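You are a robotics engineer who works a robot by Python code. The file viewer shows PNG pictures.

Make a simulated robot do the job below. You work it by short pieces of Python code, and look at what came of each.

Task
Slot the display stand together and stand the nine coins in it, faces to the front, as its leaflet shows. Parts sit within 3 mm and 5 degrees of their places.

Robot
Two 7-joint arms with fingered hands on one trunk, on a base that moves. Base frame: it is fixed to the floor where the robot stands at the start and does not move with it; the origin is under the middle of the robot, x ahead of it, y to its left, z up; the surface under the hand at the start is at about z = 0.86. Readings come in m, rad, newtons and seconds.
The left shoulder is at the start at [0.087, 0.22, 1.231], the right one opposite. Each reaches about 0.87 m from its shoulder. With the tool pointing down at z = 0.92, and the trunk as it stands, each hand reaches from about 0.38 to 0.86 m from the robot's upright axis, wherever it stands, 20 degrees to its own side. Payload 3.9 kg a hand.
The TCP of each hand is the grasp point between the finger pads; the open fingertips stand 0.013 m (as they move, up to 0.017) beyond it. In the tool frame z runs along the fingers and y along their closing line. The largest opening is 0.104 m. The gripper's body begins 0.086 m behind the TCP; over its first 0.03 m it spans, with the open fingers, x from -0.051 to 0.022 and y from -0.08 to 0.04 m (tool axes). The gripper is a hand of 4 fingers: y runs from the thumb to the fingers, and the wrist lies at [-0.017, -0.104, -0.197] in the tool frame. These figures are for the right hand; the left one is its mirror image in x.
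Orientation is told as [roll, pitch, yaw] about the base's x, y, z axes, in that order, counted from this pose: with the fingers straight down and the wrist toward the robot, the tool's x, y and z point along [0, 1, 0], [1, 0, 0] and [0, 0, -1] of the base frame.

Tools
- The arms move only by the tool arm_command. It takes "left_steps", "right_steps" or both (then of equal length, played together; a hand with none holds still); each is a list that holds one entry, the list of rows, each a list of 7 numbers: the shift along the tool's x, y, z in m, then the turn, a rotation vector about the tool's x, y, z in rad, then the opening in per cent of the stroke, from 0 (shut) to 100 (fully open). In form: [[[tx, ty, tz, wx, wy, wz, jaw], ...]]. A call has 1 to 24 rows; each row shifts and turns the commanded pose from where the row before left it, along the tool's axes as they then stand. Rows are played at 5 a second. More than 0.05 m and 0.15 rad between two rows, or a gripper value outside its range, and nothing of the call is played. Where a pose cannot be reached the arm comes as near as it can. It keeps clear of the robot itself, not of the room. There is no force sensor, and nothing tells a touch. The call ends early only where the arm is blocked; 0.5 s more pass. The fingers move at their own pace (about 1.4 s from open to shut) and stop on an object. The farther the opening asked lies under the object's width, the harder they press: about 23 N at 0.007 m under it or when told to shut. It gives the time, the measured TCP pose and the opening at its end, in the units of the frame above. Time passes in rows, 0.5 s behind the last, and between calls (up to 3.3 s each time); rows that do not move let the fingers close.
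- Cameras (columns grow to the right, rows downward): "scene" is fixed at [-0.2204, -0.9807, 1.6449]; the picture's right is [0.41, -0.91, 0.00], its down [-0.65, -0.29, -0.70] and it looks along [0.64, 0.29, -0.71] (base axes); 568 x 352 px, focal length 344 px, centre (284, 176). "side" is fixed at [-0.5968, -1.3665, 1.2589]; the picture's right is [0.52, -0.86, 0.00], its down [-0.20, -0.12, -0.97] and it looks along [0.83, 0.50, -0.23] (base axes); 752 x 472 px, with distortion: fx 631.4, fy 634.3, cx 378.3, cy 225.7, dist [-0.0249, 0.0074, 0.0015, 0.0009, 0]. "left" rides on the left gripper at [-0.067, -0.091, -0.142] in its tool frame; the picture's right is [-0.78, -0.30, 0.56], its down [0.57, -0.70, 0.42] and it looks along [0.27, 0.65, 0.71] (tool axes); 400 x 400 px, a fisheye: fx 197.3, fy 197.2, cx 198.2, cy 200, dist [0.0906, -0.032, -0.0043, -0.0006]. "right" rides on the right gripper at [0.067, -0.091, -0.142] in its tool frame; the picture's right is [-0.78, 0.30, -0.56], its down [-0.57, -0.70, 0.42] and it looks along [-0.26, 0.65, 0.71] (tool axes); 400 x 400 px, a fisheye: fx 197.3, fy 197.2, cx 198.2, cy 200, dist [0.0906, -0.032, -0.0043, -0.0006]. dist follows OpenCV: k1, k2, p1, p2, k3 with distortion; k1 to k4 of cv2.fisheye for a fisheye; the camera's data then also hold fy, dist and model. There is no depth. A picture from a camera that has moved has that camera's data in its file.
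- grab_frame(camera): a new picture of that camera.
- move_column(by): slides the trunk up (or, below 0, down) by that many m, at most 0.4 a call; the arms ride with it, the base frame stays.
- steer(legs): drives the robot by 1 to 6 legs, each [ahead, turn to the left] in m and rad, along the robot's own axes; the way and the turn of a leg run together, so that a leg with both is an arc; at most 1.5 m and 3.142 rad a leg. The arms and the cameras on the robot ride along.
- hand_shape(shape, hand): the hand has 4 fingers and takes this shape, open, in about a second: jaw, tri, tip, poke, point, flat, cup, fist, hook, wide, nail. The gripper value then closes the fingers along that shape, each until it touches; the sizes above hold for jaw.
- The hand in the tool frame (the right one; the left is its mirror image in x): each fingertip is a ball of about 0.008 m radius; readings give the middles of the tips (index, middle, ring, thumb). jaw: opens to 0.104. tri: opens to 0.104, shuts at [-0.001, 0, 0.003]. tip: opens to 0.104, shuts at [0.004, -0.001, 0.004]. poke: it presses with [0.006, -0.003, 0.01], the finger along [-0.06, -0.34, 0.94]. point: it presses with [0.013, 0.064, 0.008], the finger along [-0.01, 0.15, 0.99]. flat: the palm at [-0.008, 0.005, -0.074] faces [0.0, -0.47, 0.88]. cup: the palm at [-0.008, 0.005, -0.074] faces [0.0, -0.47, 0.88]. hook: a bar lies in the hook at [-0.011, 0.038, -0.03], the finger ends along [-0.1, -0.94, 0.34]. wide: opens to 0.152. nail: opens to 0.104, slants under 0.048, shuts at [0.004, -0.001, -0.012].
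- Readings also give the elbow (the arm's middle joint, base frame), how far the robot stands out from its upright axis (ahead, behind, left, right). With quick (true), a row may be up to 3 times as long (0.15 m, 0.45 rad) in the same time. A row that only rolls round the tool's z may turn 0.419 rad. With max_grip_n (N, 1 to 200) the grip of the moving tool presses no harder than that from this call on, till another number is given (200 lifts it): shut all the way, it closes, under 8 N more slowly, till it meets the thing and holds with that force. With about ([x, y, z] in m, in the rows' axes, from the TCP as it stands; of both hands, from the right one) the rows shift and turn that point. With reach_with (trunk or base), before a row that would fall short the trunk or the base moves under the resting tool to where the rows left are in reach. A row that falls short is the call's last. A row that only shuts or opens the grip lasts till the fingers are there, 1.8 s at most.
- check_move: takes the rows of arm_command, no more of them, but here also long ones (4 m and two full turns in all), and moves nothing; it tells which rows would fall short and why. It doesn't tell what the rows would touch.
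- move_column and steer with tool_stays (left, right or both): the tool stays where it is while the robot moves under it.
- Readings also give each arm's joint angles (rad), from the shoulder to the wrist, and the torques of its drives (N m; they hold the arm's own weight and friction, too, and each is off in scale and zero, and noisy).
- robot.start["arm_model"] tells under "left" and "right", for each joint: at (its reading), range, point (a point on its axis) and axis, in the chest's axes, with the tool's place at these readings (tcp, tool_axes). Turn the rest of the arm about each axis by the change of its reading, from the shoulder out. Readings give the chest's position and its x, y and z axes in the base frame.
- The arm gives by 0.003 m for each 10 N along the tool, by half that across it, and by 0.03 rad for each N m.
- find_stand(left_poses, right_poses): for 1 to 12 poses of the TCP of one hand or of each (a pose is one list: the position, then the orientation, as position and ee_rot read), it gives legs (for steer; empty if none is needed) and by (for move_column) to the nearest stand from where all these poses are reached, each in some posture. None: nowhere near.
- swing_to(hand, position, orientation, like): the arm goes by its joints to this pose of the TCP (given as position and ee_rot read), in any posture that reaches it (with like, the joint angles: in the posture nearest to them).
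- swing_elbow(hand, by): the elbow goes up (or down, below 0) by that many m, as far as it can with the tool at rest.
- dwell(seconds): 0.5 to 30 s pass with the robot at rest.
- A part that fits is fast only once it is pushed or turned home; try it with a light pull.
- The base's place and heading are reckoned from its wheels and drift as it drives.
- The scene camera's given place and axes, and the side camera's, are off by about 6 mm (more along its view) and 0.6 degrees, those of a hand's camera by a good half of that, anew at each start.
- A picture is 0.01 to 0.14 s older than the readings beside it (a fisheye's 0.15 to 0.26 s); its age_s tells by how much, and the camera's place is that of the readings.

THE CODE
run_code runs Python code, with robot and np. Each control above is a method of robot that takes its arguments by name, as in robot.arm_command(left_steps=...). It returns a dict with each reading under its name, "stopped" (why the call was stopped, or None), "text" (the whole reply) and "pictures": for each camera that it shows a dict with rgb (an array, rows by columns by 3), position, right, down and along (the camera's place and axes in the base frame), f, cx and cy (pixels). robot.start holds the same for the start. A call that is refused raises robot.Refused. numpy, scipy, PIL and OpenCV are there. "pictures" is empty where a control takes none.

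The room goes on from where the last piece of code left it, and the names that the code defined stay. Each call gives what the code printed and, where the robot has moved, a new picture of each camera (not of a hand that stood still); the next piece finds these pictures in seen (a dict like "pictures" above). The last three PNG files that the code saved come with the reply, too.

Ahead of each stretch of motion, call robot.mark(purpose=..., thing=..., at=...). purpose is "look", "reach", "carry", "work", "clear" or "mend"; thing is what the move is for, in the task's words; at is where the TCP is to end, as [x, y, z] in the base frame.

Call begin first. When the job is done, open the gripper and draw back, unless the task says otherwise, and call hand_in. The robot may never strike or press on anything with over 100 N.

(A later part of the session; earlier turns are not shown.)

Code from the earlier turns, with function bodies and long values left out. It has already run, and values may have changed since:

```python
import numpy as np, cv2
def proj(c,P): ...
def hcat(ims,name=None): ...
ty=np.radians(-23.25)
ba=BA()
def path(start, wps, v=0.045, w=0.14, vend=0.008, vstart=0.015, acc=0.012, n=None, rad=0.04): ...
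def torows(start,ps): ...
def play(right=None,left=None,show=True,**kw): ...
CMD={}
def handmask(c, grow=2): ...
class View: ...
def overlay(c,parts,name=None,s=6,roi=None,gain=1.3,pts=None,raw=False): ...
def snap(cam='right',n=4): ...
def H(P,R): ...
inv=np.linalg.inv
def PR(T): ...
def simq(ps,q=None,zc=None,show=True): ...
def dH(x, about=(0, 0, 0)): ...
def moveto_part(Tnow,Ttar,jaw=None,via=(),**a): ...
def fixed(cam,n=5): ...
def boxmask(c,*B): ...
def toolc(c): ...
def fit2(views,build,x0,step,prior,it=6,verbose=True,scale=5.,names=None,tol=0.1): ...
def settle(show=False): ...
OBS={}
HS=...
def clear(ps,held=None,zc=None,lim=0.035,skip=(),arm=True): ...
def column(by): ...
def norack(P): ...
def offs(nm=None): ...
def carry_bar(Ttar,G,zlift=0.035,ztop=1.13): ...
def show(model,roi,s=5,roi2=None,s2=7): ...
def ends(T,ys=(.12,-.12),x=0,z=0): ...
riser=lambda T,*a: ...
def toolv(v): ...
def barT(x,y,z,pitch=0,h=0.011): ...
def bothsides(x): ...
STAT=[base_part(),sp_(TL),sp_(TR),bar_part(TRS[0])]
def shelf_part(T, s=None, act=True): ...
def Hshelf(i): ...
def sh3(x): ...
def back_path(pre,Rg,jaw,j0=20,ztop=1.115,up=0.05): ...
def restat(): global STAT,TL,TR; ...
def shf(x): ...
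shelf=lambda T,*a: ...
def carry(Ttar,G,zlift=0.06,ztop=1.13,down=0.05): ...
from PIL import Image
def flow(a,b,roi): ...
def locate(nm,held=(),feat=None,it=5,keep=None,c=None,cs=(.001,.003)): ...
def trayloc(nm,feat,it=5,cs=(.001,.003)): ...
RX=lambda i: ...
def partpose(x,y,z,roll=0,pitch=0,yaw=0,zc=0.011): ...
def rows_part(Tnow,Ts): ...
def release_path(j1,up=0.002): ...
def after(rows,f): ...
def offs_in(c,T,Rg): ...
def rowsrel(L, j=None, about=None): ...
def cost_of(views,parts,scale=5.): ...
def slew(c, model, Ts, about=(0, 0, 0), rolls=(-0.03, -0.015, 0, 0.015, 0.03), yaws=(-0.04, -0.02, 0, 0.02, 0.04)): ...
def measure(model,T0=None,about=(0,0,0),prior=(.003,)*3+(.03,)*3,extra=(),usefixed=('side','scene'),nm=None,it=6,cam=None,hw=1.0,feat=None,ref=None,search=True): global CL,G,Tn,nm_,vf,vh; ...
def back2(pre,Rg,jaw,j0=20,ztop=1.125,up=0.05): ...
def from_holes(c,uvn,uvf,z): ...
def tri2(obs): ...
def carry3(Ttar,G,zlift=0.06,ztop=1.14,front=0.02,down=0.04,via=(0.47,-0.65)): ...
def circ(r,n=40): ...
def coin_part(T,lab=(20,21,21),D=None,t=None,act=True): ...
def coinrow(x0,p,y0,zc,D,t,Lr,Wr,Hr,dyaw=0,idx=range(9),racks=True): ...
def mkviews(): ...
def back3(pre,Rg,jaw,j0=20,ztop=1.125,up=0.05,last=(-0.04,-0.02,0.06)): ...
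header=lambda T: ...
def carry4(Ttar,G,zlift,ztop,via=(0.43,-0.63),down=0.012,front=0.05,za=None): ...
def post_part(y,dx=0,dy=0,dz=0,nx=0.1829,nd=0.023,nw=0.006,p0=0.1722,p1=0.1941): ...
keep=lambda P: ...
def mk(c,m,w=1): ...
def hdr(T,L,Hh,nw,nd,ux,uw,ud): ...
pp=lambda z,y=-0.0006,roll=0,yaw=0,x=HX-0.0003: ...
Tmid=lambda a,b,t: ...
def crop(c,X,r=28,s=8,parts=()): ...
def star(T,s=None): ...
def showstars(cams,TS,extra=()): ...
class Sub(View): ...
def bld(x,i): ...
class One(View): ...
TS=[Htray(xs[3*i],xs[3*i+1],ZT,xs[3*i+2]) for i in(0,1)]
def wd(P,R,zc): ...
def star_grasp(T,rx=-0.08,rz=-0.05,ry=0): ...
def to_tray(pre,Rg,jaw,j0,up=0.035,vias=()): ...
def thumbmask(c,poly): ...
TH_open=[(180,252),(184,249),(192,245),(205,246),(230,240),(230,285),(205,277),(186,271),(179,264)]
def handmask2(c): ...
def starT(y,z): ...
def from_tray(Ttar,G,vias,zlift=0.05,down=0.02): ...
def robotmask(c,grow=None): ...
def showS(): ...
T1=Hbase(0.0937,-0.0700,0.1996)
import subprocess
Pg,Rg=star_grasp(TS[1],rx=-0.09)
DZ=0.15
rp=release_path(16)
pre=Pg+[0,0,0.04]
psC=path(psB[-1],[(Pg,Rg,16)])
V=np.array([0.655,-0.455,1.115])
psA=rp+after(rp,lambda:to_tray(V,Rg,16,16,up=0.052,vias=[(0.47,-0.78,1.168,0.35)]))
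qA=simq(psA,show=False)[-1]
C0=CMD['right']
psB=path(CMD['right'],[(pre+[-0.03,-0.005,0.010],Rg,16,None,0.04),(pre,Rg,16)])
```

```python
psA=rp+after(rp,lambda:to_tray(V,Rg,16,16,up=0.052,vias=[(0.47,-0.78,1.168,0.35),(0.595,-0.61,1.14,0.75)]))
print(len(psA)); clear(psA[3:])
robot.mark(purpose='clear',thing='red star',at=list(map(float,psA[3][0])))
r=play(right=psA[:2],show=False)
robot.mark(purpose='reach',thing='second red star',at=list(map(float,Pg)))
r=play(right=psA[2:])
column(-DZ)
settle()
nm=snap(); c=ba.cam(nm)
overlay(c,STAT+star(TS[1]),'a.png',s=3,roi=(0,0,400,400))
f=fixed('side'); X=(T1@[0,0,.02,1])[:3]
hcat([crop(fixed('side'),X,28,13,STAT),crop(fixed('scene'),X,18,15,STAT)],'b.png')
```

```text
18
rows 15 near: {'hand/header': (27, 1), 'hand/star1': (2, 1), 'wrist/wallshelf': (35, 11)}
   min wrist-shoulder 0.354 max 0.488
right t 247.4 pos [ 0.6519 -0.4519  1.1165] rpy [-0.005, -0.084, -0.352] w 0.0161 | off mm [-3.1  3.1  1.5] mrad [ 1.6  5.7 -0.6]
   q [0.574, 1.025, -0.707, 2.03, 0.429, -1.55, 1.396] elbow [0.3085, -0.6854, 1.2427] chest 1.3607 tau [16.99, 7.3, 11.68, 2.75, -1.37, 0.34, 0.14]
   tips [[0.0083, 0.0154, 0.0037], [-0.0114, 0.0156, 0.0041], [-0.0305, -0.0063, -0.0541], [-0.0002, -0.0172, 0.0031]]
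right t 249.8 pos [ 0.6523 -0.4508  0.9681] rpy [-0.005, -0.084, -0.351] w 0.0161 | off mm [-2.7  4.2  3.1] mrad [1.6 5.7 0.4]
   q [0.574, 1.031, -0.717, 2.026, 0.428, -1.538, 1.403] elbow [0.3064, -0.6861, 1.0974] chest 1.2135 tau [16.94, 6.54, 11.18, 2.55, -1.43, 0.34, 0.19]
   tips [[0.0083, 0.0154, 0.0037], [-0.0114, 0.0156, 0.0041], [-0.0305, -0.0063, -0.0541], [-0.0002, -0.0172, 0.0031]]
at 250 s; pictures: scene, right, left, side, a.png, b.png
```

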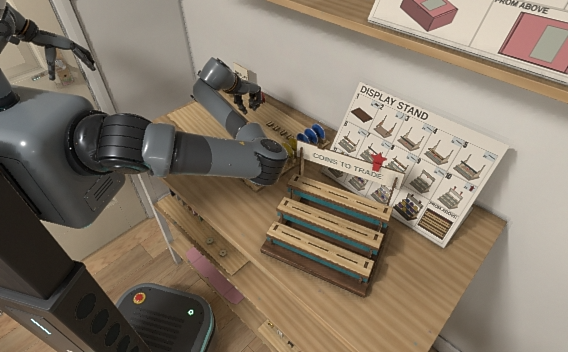

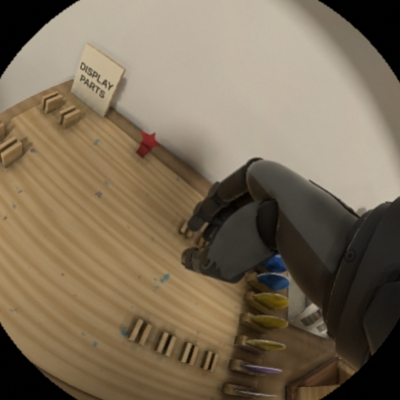

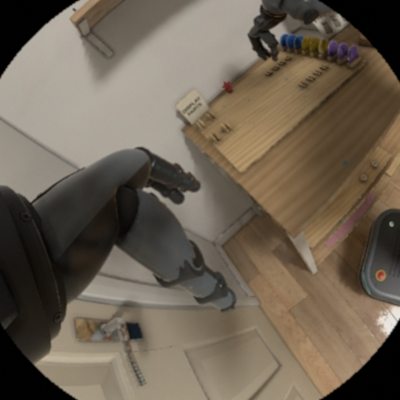

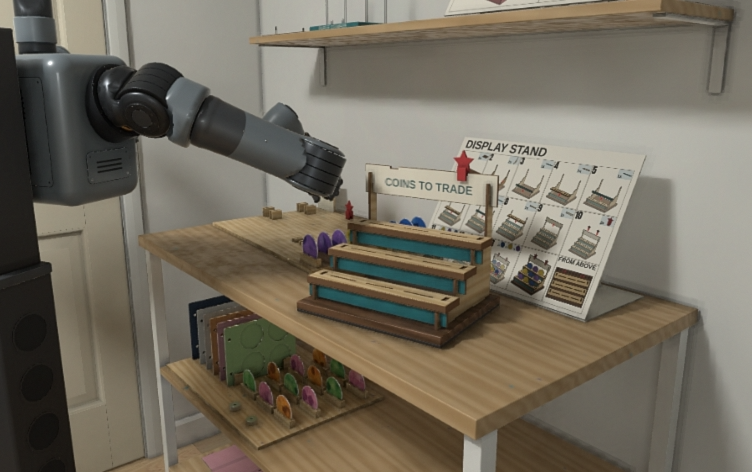

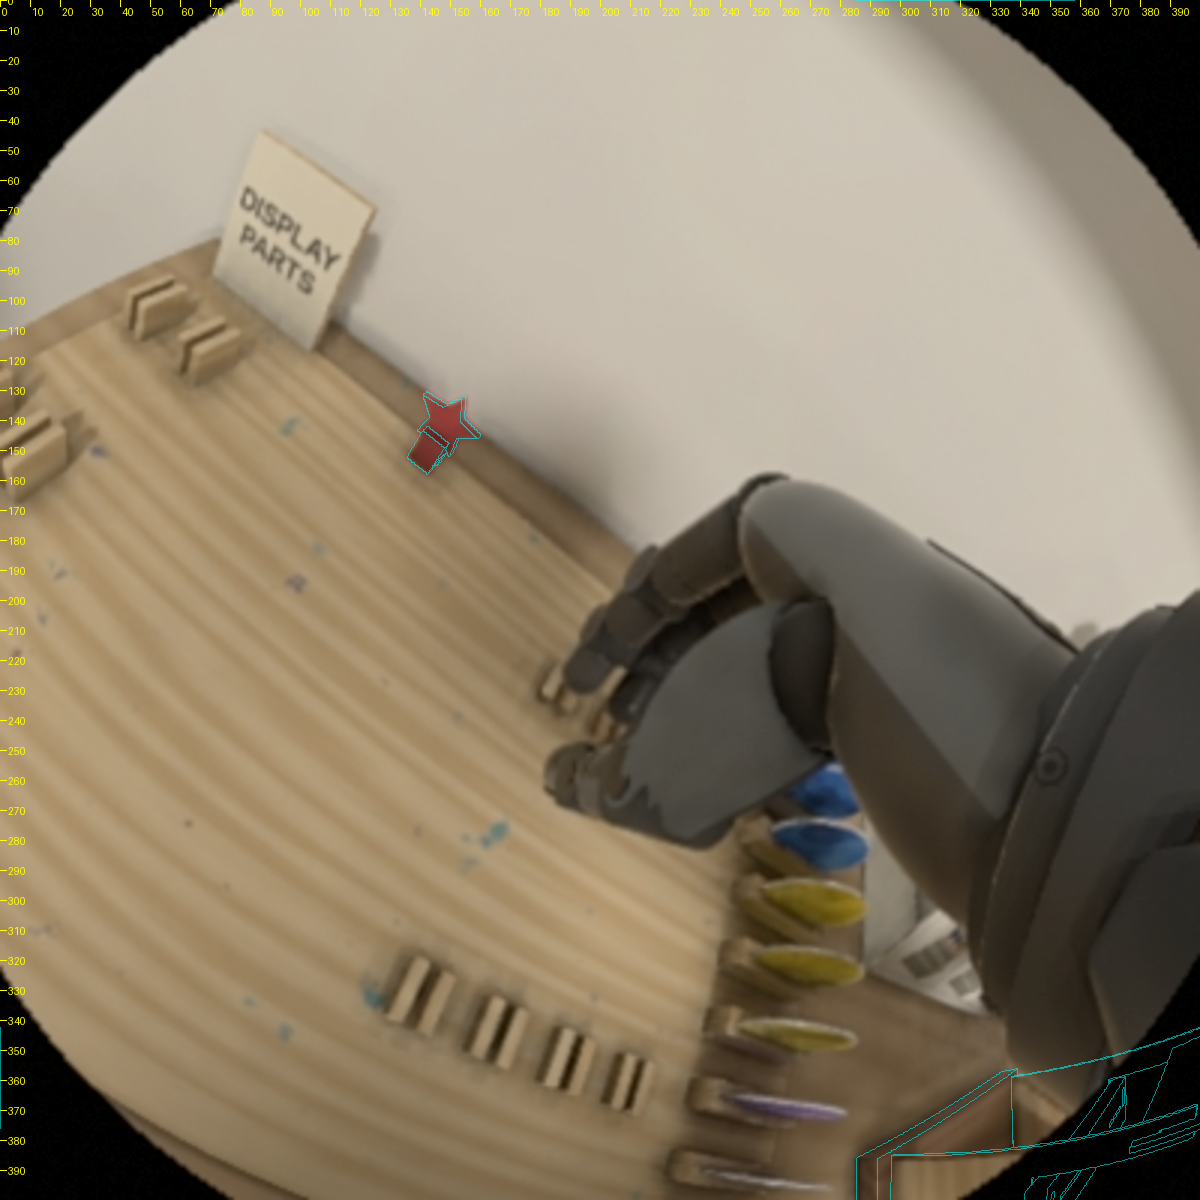

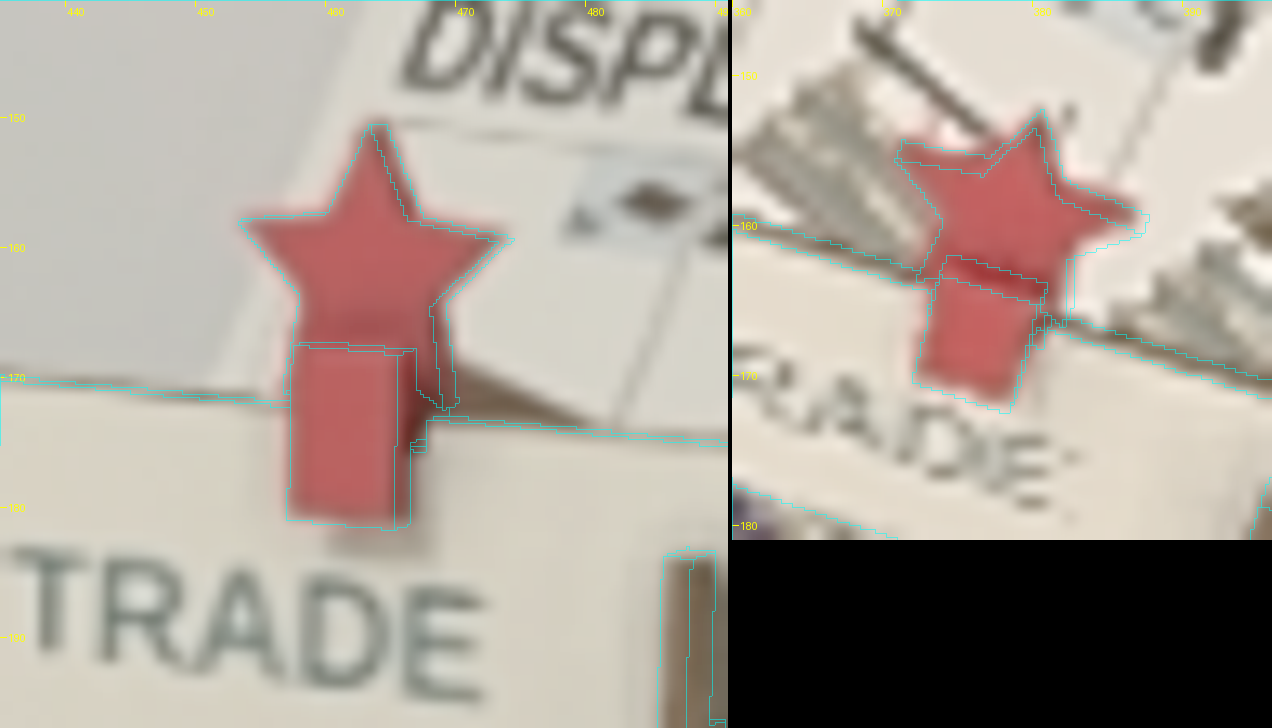

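```python
print([n for n in ('unproj','ray','hit','onplane','back','rays') if n in globals()])
def px2plane(c,uv,z):
    from scipy.optimize import least_squares
    return least_squares(lambda p:proj(c,np.array([[p[0],p[1],z]]))[0]-uv,[0.8,-0.4]).x
for uv in [(113,108),(135,125),(172,150.5),(208,180)]:
    p=px2plane(c,np.array(uv),0.861); print(uv,p.round(4),round(0.942*p[0]-0.336*p[1],4))
print(0.942*Pg[0]-0.336*Pg[1])
```

```text
['ray', 'onplane', 'back']
(113, 108) [ 0.937  -0.3291] 0.9932
(135, 125) [ 0.9153 -0.3835] 0.991
(172, 150.5) [ 0.891  -0.4712] 0.9977
(208, 180) [ 0.854 -0.562] 0.9933
0.9268868821460298
at 250 s; pictures: none, as the robot has not moved
```

```python
psB=path(CMD['right'],[(pre+[-0.03,-0.005,0.010],Rg,16,None,0.04),(pre,Rg,16)])
r=play(right=psB); settle()
nm=snap(); c=ba.cam(nm)
v=View(c,[],mask=thumbmask(c,TH_open)|(handmask(c,3)&~boxmask(c,(165,200,216,262))))
overlay(c,star(TS[1]),'a.png',s=9,roi=(130,190,250,300),gain=1.5)
Image.fromarray((v.mask*255).astype(np.uint8)).save('/tmp/m.png') if hasattr(v,'mask') else None
print(TH_open)
```

```text
right t 252.3 pos [ 0.8349 -0.4026  0.9481] rpy [-0.005, -0.084, -0.351] w 0.0161 | off mm [-4.2  3.5  2.1] mrad [1.6 5.7 0.4]
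   q [1.044, 0.571, -0.885, 1.019, 0.457, -1.208, 1.175] elbow [0.405, -0.5325, 1.1166] chest 1.2135 tau [26.53, 6.68, 8.72, 3.04, -1.37, 0.46, 0.19]
   tips [[0.0083, 0.0154, 0.0037], [-0.0114, 0.0156, 0.0041], [-0.0305, -0.0063, -0.0541], [-0.0002, -0.0172, 0.0031]]
[(180, 252), (184, 249), (192, 245), (205, 246), (230, 240), (230, 285), (205, 277), (186, 271), (179, 264)]
at 253 s; pictures: scene, right, side, a.png, m.png
```

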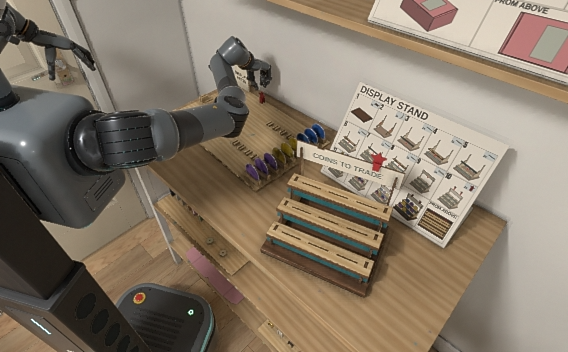

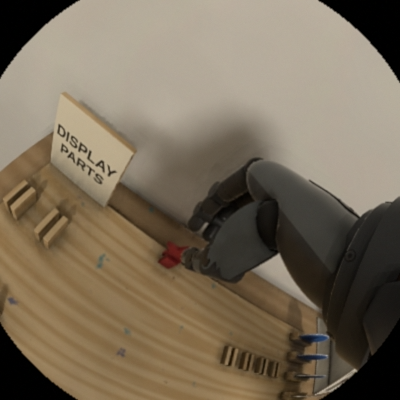

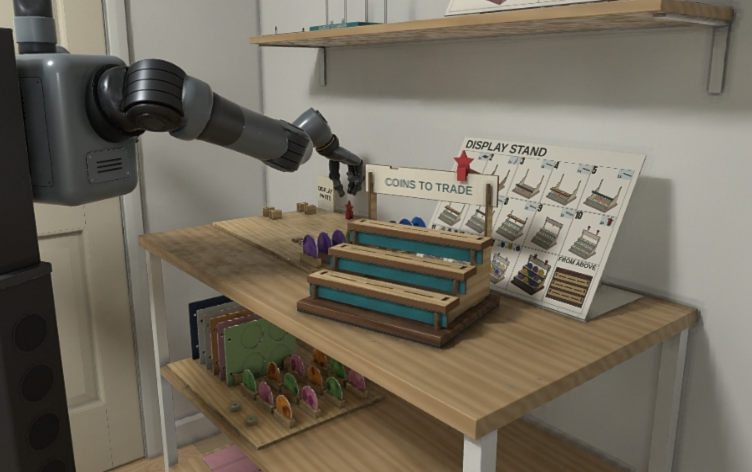

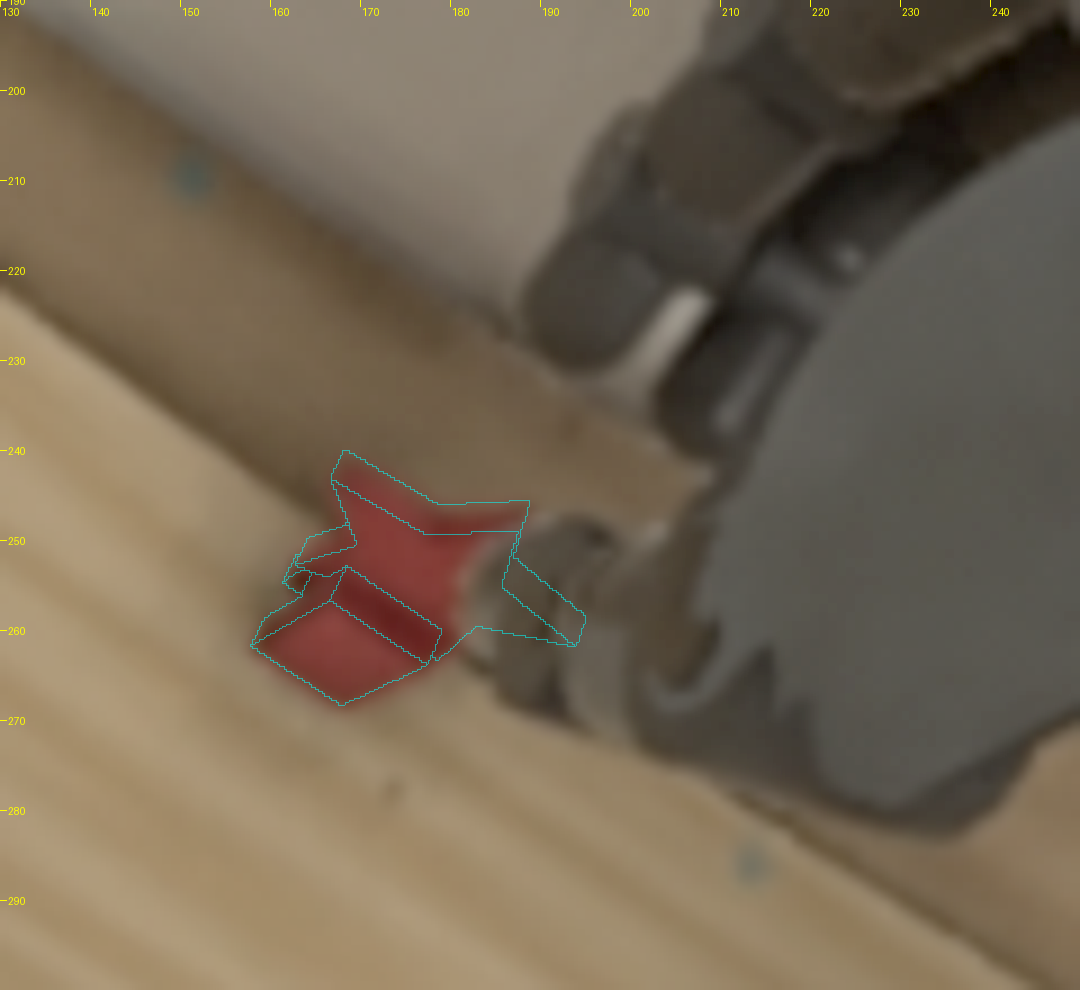

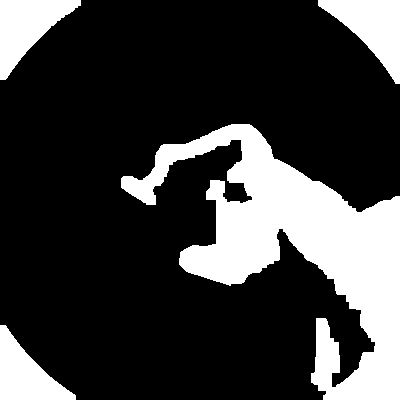

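```python
v=View(c,[],mask=thumbmask(c,TH_open))
mk=lambda x:TS[1]@dH([x[0],x[1],x[2],0,0,x[3]],(0,0,0))
x,sd=fit2([v],lambda x:star(mk(x)),np.zeros(4),[.0004]*3+[.004],[.003,.003,.0012,.05],it=8)
Tst=mk(x); overlay(c,star(Tst),'a.png',s=9,roi=(130,190,250,300),gain=1.5)
Pg,Rg=star_grasp(Tst,rx=-0.09)
off=offs_in(c,Tst,Rg); print(off*1e3, Pg, CMD['right'][0])
```

```text
it 4 rms [2.6] -1.38(0.54) -0.25(0.36) 0.88(1.00) -19.31(17.83)
tool in part frame: seen [-4.4   4.74 79.34 -0.79  2.97 17.68]  cmd [ 0.96  2.27 77.6  -0.   -0.   19.31]
[-5.3618  2.4684  1.7425] [ 0.8378 -0.4058  0.9069] [ 0.8391 -0.4061  0.946 ]
at 253 s; pictures: a.png
```

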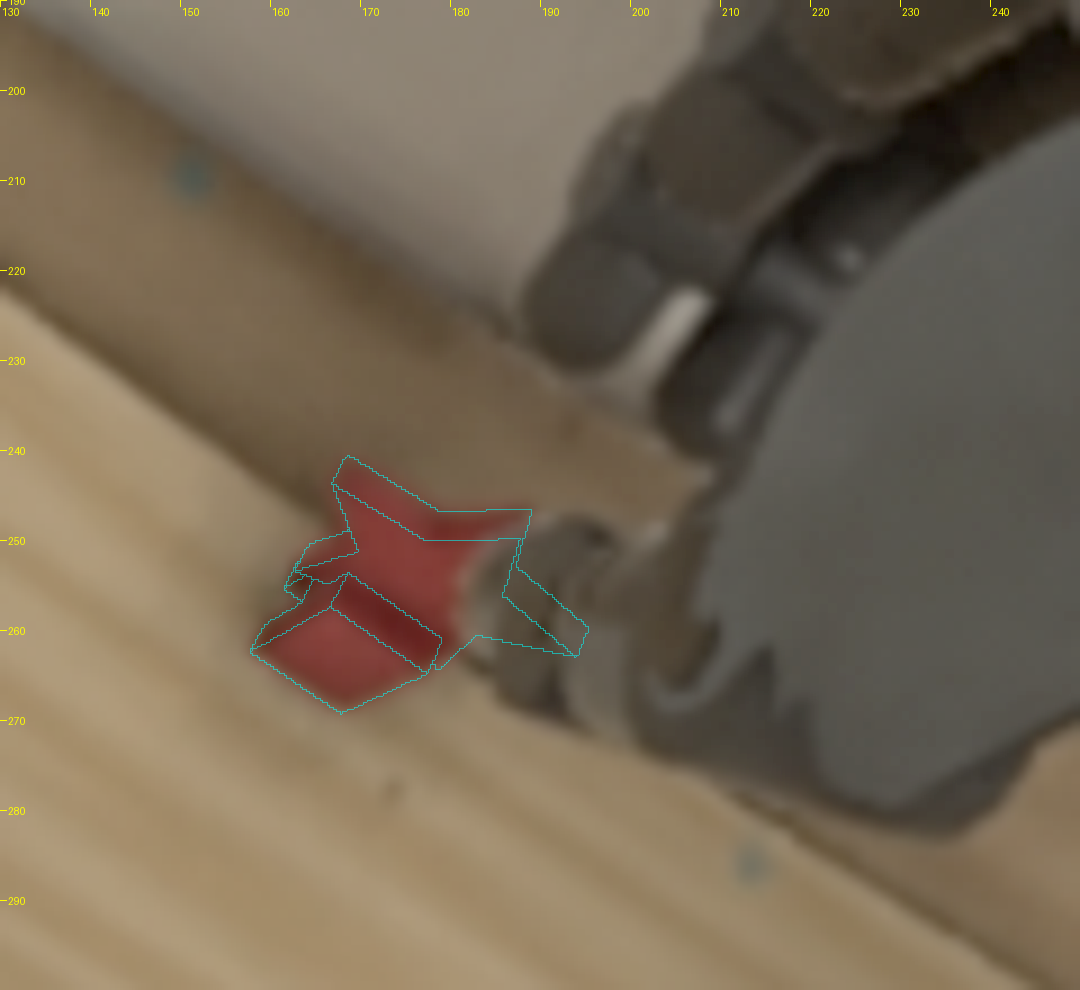

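```python
Pc=Pg-Tst[:3,:3]@np.array([-0.0048,0.0025,0.0017])
ps=path(CMD['right'],[(Pc+[0,0,0.028],Rg,16,None,0.006),(Pc,Rg,16)],v=0.016)
for p in ps: print(np.round(p[0],4))
r=play(right=ps); settle()
nm=snap(); c=ba.cam(nm)
v=View(c,[],mask=thumbmask(c,TH_open)|boxmask(c,(186,190,240,243)))
x,sd=fit2([v],lambda x:star(Tst@dH([x[0],x[1],x[2],0,0,x[3]],(0,0,0))),np.zeros(4),[.0004]*3+[.004],[.0015,.0015,.001,.02],it=8)
Ts2=Tst@dH([x[0],x[1],x[2],0,0,x[3]],(0,0,0)); overlay(c,star(Ts2),'a.png',s=9,roi=(130,190,250,300),gain=1.5)
offs_in(c,Ts2,Rg); print((inv(Ts2)@np.r_[star_grasp(Ts2,rx=-0.09)[0],1])*1e3)
```

```text
[ 0.841  -0.4097  0.9319]
[ 0.8411 -0.41    0.9172]
[ 0.8411 -0.41    0.9052]
right t 253.8 pos [ 0.8381 -0.407   0.9055] rpy [-0.004, -0.085, -0.371] w 0.0161 | off mm [-3.   3.   0.3] mrad [ 2.2  4.4 -0.2]
   q [1.031, 0.539, -0.948, 0.932, 0.45, -1.124, 1.225] elbow [0.4012, -0.5268, 1.1079] chest 1.2119 tau [26.99, 5.7, 8.06, 2.34, -1.28, 0.43, 0.13]
   tips [[0.0083, 0.0154, 0.0037], [-0.0114, 0.0156, 0.0041], [-0.0305, -0.0063, -0.0541], [-0.0002, -0.0172, 0.0031]]
it 6 rms [2.2] 0.69(0.53) -0.42(0.34) 0.33(0.84) -0.98(15.66)
tool in part frame: seen [ 0.74  0.99 37.82 -2.2   3.74  1.56]  cmd [ 3.74 -0.08 36.45  0.   -0.    0.  ]
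[  -0.3692    1.9975   38.4789 1000.    ]
at 254 s; pictures: scene, right, side, a.png
```

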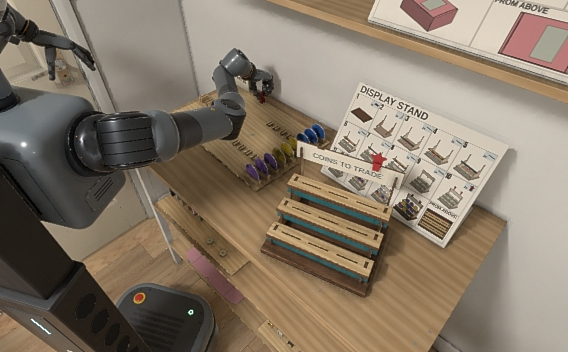

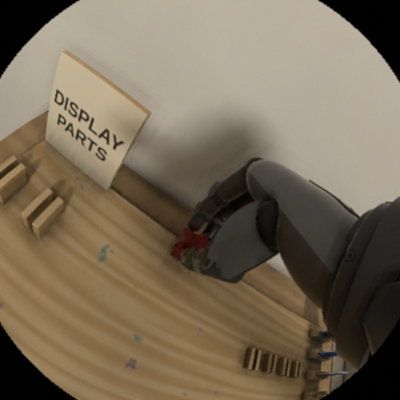

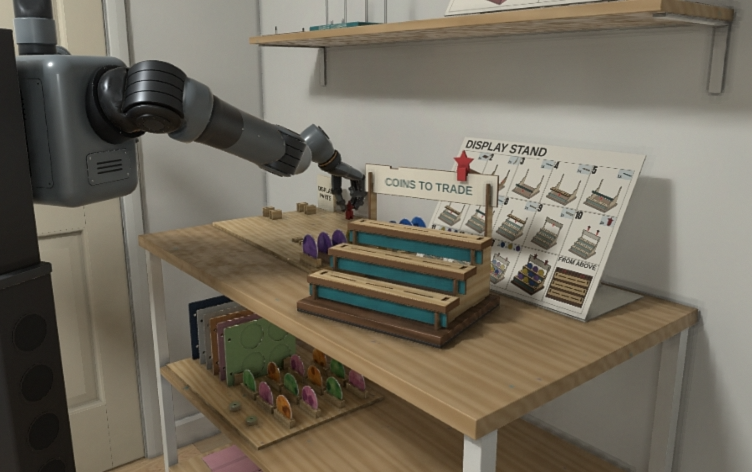

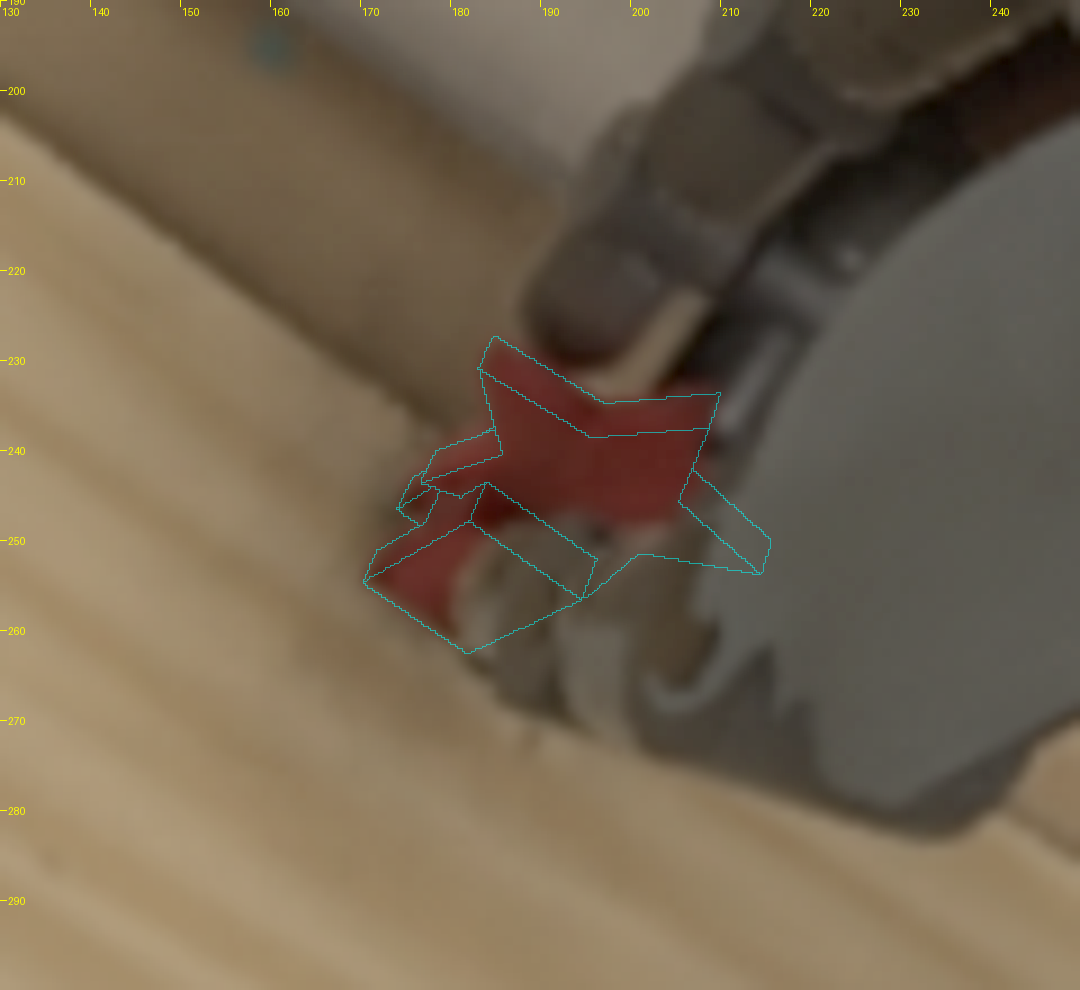

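```python
G=inv(toolc(c))@Ts2; G1=G.copy()
P0,R0_,_=CMD['right']; P0=P0+Ts2[:3,:3]@[-0.0005,0.0005,0.0005]
r=play(right=[(P0,R0_,0)])
OBS.pop('star2',None)
Vb=np.array([0.655,-0.455,0.975])
ps=path(CMD['right'],[(P0+[-0.003,0,0.045],R0_,0,0.02,0.03),(Vb,R0_,0)])
clear(ps[1:])
robot.mark(purpose='carry',thing='second red star',at=list(map(float,PR(starT(0.0703,0.1996)@inv(G))[0])))
r=play(right=ps)
column(DZ); settle()
nm=snap(); c=ba.cam(nm)
v=View(c,[],mask=handmask2(c)); Ts=toolc(c)@G
x,sd=fit2([v],lambda x:star(Ts@dH(x,(0,0,.0355))),np.zeros(6),[.0004]*3+[.004]*3,[.0015]*3+[.03,.05,.04],it=8)
Tn=Ts@dH(x,(0,0,.0355)); G=inv(toolc(c))@Tn
overlay(c,star(Tn),'a.png',s=9,roi=(130,190,250,300),gain=1.5)
```

```text
right t 255.4 pos [ 0.8382 -0.4062  0.9051] rpy [-0.007, -0.087, -0.371] w 0.0008 | off mm [-2.7  3.2 -0.6] mrad [-1.3  3.6 -0.5]
   q [1.031, 0.538, -0.948, 0.93, 0.449, -1.126, 1.225] elbow [0.4011, -0.5285, 1.1085] chest 1.2118 tau [27.63, 5.75, 8.14, 2.56, -1.29, 0.37, 0.17]
   tips [[0.0063, 0.0063, 0.0044], [-0.0114, 0.0064, 0.0039], [-0.0295, -0.0078, -0.0556], [-0.0002, -0.0088, 0.0034]]
rows 7 near: {'hand/wall': (9, 1), 'arm/header': (29, 5), 'arm/postL': (32, 5)}
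   min wrist-shoulder 0.423 max 0.618
right t 257.5 pos [ 0.6518 -0.4505  0.9752] rpy [-0.005, -0.089, -0.369] w 0.0002 | off mm [-3.2  4.5  0.2] mrad [-0.1  1.   1.7]
   q [0.581, 1.014, -0.702, 2.03, 0.424, -1.574, 1.405] elbow [0.3089, -0.683, 1.0957] chest 1.2127 tau [18.55, 6.43, 11.4, 2.58, -1.3, 0.2, 0.12]
   tips [[0.0063, 0.0063, 0.0044], [-0.0114, 0.0064, 0.0039], [-0.0304, -0.0051, -0.0643], [-0.0002, -0.0088, 0.0034]]
right t 259.8 pos [ 0.653  -0.4515  1.1243] rpy [-0.006, -0.088, -0.369] w 0.0002 | off mm [-2.   3.5 -0.7] mrad [-0.7  2.3  1.6]
   q [0.585, 1.021, -0.705, 2.032, 0.431, -1.573, 1.408] elbow [0.3122, -0.6836, 1.2495] chest 1.3617 tau [17.05, 7.55, 11.79, 2.89, -1.42, 0.19, 0.19]
   tips [[0.0063, 0.0063, 0.0044], [-0.0114, 0.0064, 0.0039], [-0.0304, -0.0051, -0.0643], [-0.0002, -0.0088, 0.0034]]
it 8 rms [3.3] -0.06(0.77) -0.39(0.41) 1.01(1.03) -8.35(6.56) 20.23(10.08) -23.24(18.12)
at 260 s; pictures: scene, right, left, side, a.png
```

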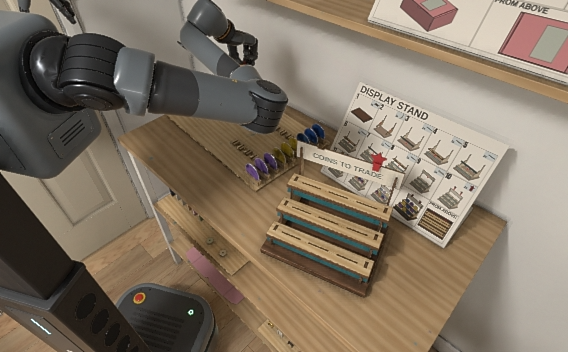

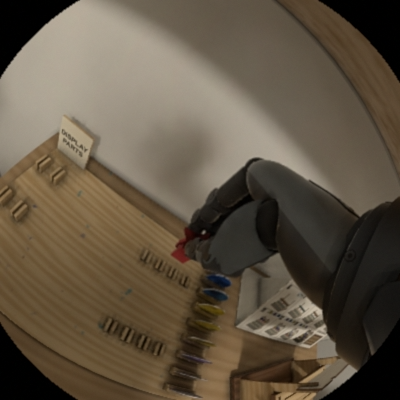

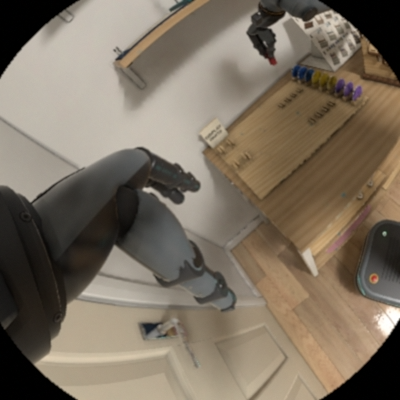

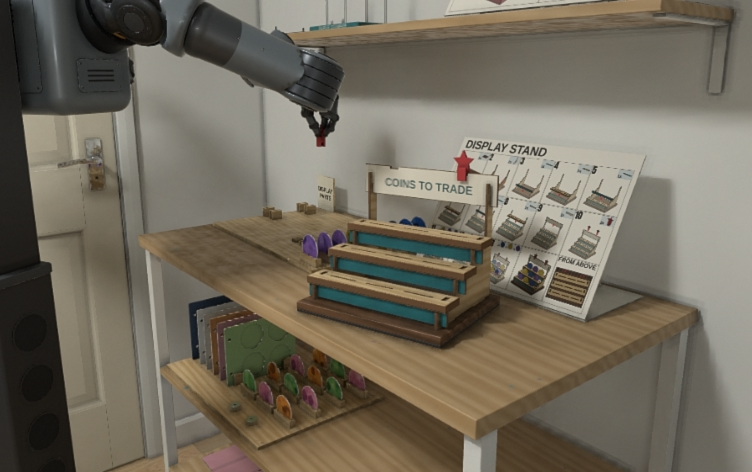

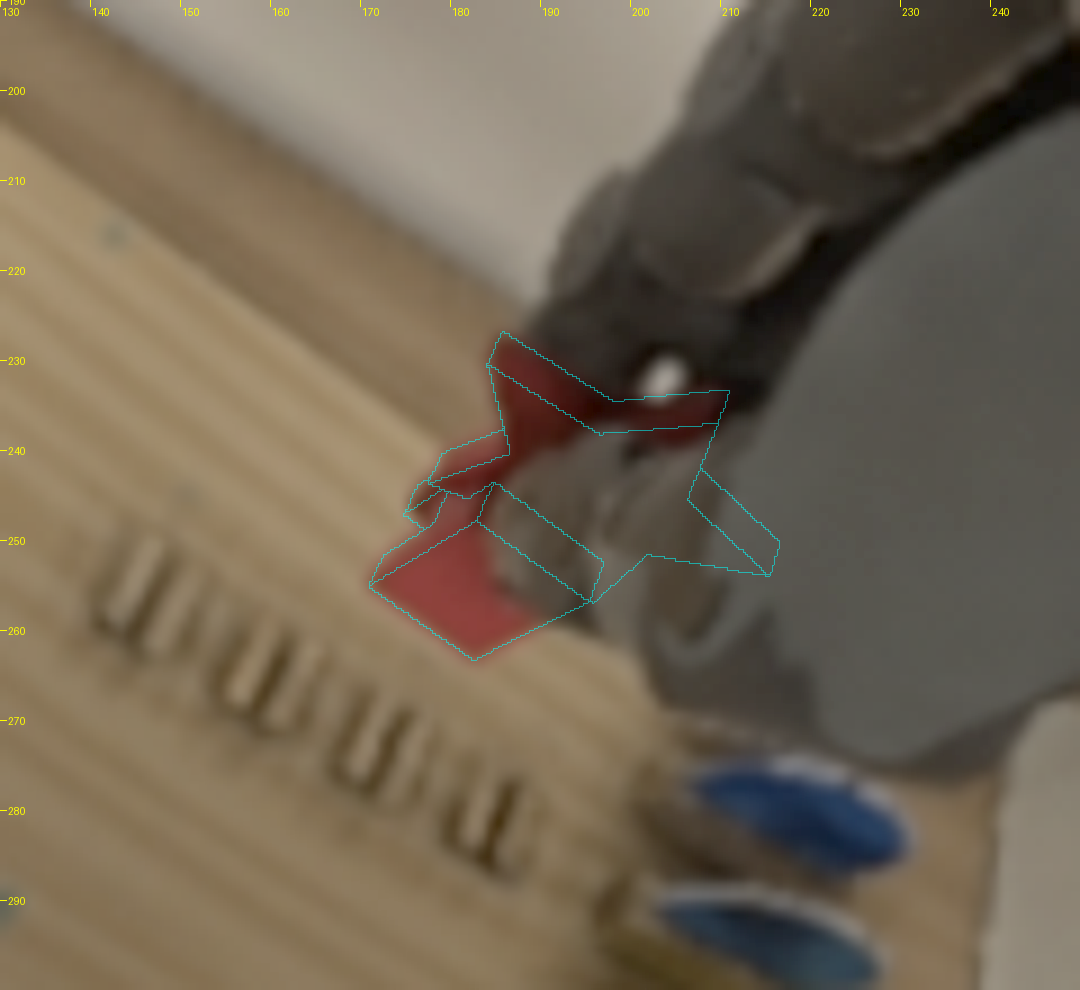

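```python
Ttar=H([0.0030,-0.0025,-0.0015],np.eye(3))@starT(0.0703,0.2205)
wps=from_tray(Ttar,G,[(0.595,-0.61,1.145,0.35),(0.49,-0.74,1.16,0.8)],zlift=0,down=0.018)
ps=path(CMD['right'],wps)
for p in ps: print(np.round(p[0],3))
hp=(np.array([[0,0,0,1],[.008,.008,0,1],[-.008,-.008,0,1],[.008,-.008,0,1],[-.008,.008,0,1]])@G.T)[:,:3]
clear(ps,hp)
r=play(right=ps); settle()
measure(star,about=(0,0,0.0355),prior=(.0015,)*3+(.03,.05,.04),search=False,usefixed=('side',))
showS()
```

```text
[ 0.648 -0.474  1.127]
[ 0.636 -0.504  1.131]
[ 0.62  -0.544  1.136]
[ 0.602 -0.584  1.142]
[ 0.58  -0.623  1.146]
[ 0.555 -0.659  1.151]
[ 0.527 -0.694  1.155]
[ 0.497 -0.727  1.157]
[ 0.465 -0.757  1.157]
[ 0.437 -0.777  1.154]
[ 0.419 -0.79   1.147]
[ 0.418 -0.791  1.134]
rows 12 near: {'wrist/wallshelf': (34, 1), 'part/header': (5, 12), 'hand/header': (31, 12)}
   min wrist-shoulder 0.353 max 0.419
right t 263.3 pos [ 0.417  -0.7854  1.1357] rpy [0.0, -0.105, 0.028] w 0.0001 | off mm [-1.2  5.2  1.2] mrad [-0.6  1.7  5.8]
   q [-0.869, 0.771, 0.897, 2.286, 1.251, -1.072, -0.045] elbow [-0.0393, -0.7101, 1.2483] chest 1.3617 tau [-2.49, 8.72, 10.69, 2.75, -0.85, 0.68, 0.2]
   tips [[0.0063, 0.0063, 0.0044], [-0.0114, 0.0064, 0.0039], [-0.0305, -0.0046, -0.0653], [-0.0002, -0.0088, 0.0034]]
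it 3 rms [3.3] 
   cam [ 0.4 -1.4  0.6 -3.5  0.9 -0.5]
pred [ 96.07  74.04 221.48  -1.53   2.87   3.5 ] tool-reading [1.5 0.4 0.6]
it 6 rms [3.9, 4.2] 1.09(0.27) -0.42(0.17) -1.58(0.18) 0.11(6.94) -17.44(9.01) 15.35(16.69)
pose [ 97.78  73.63 219.9   -1.37 -14.56  18.87]
at 264 s; pictures: scene, right, side, a.png, b.png
```

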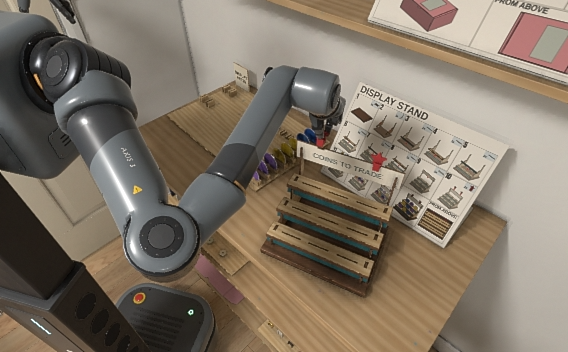

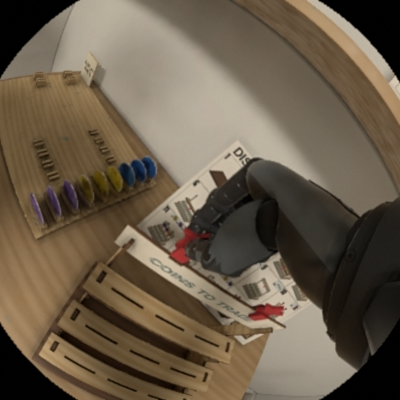

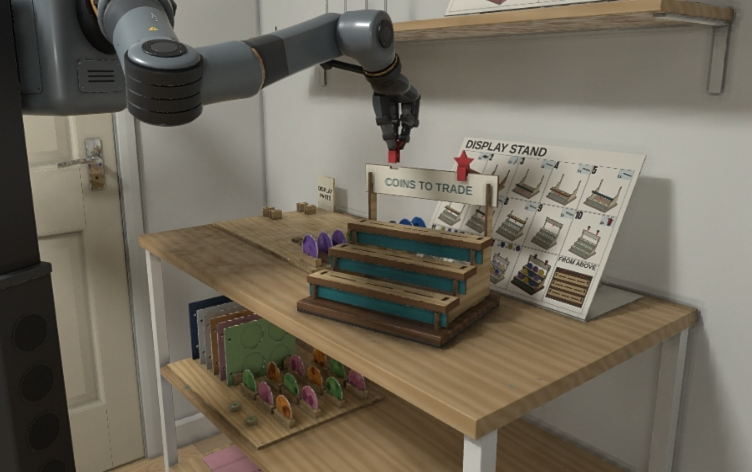

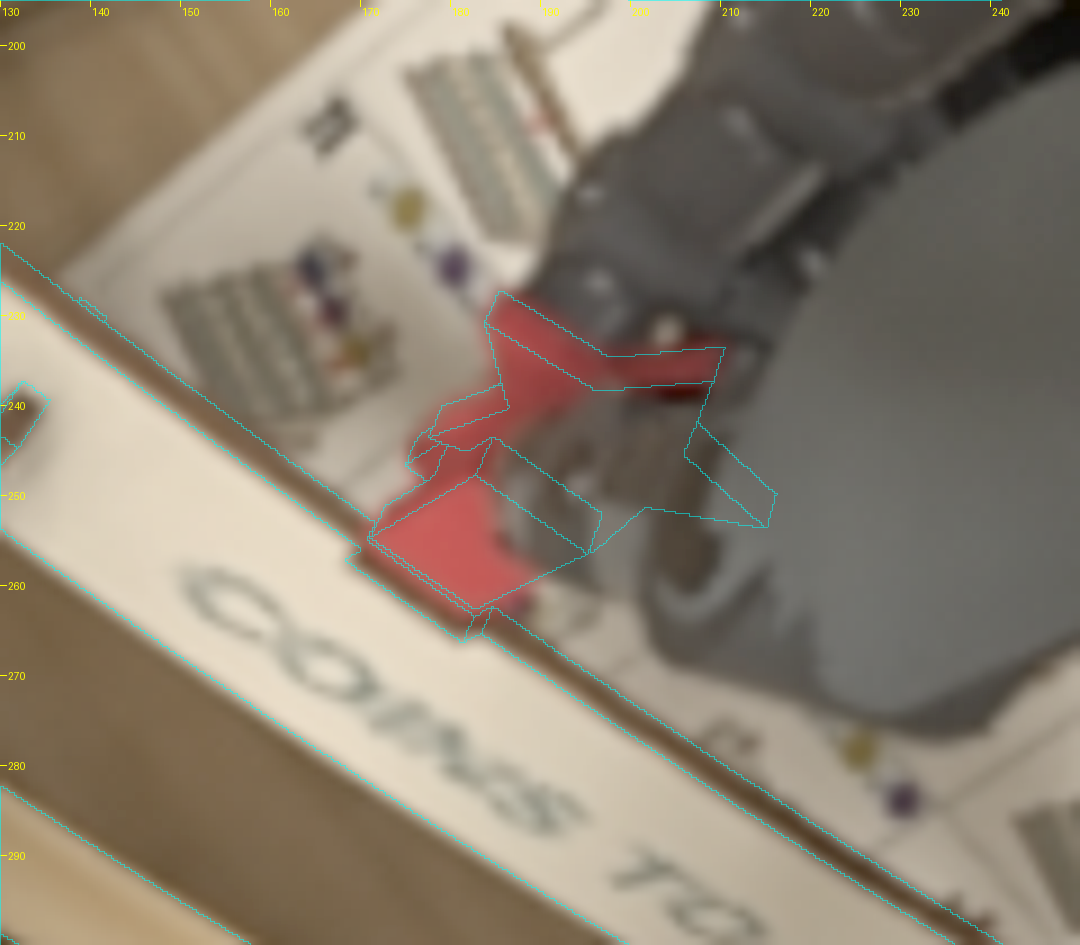

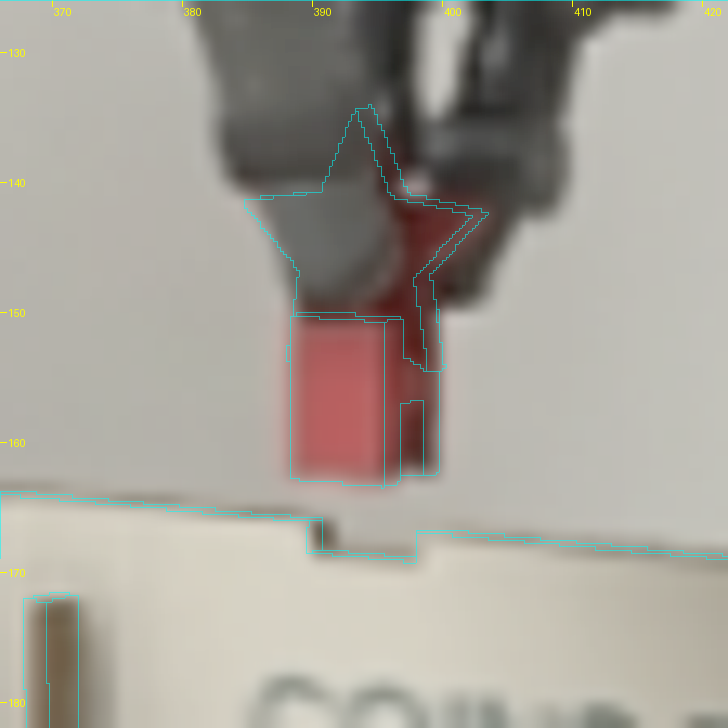

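```python
ps=moveto_part(Tn,starT(0.0701,0.2145)@dH([0,0,0,0,-0.005,0.008],(0,0,0)),n=3)
r=play(right=ps); settle()
measure(star,about=(0,0,0.0355),prior=(.0015,)*3+(.03,.05,.04),search=False,ref=CL,usefixed=('side',))
showS()
```

```text
right t 264.7 pos [ 0.4121 -0.7899  1.1301] rpy [0.004, -0.094, 0.019] w 0.0001 | off mm [-2.1  4.1  1. ] mrad [1.4 3.3 8. ]
   q [-0.876, 0.764, 0.894, 2.276, 1.253, -1.073, -0.054] elbow [-0.0421, -0.7092, 1.247] chest 1.3617 tau [-2.46, 7.79, 11.06, 2.68, -0.71, 0.73, 0.13]
   tips [[0.0063, 0.0063, 0.0044], [-0.0114, 0.0064, 0.0039], [-0.0305, -0.0046, -0.0653], [-0.0002, -0.0088, 0.0034]]
Traceback (most recent call last):
  File "code182", line 3, in <module>
    measure(star,about=(0,0,0.0355),prior=(.0015,)*3+(.03,.05,.04),search=False,ref=CL,usefixed=('side',))
    ~~~~~~~^^^^^^^^^^^^^^^^^^^^^^^^^^^^^^^^^^^^^^^^^^^^^^^^^^^^^^^^^^^^^^^^^^^^^^^^^^^^^^^^^^^^^^^^^^^^^^^
TypeError: 'numpy.ndarray' object is not callable
at 265 s; pictures: scene, right, side
```

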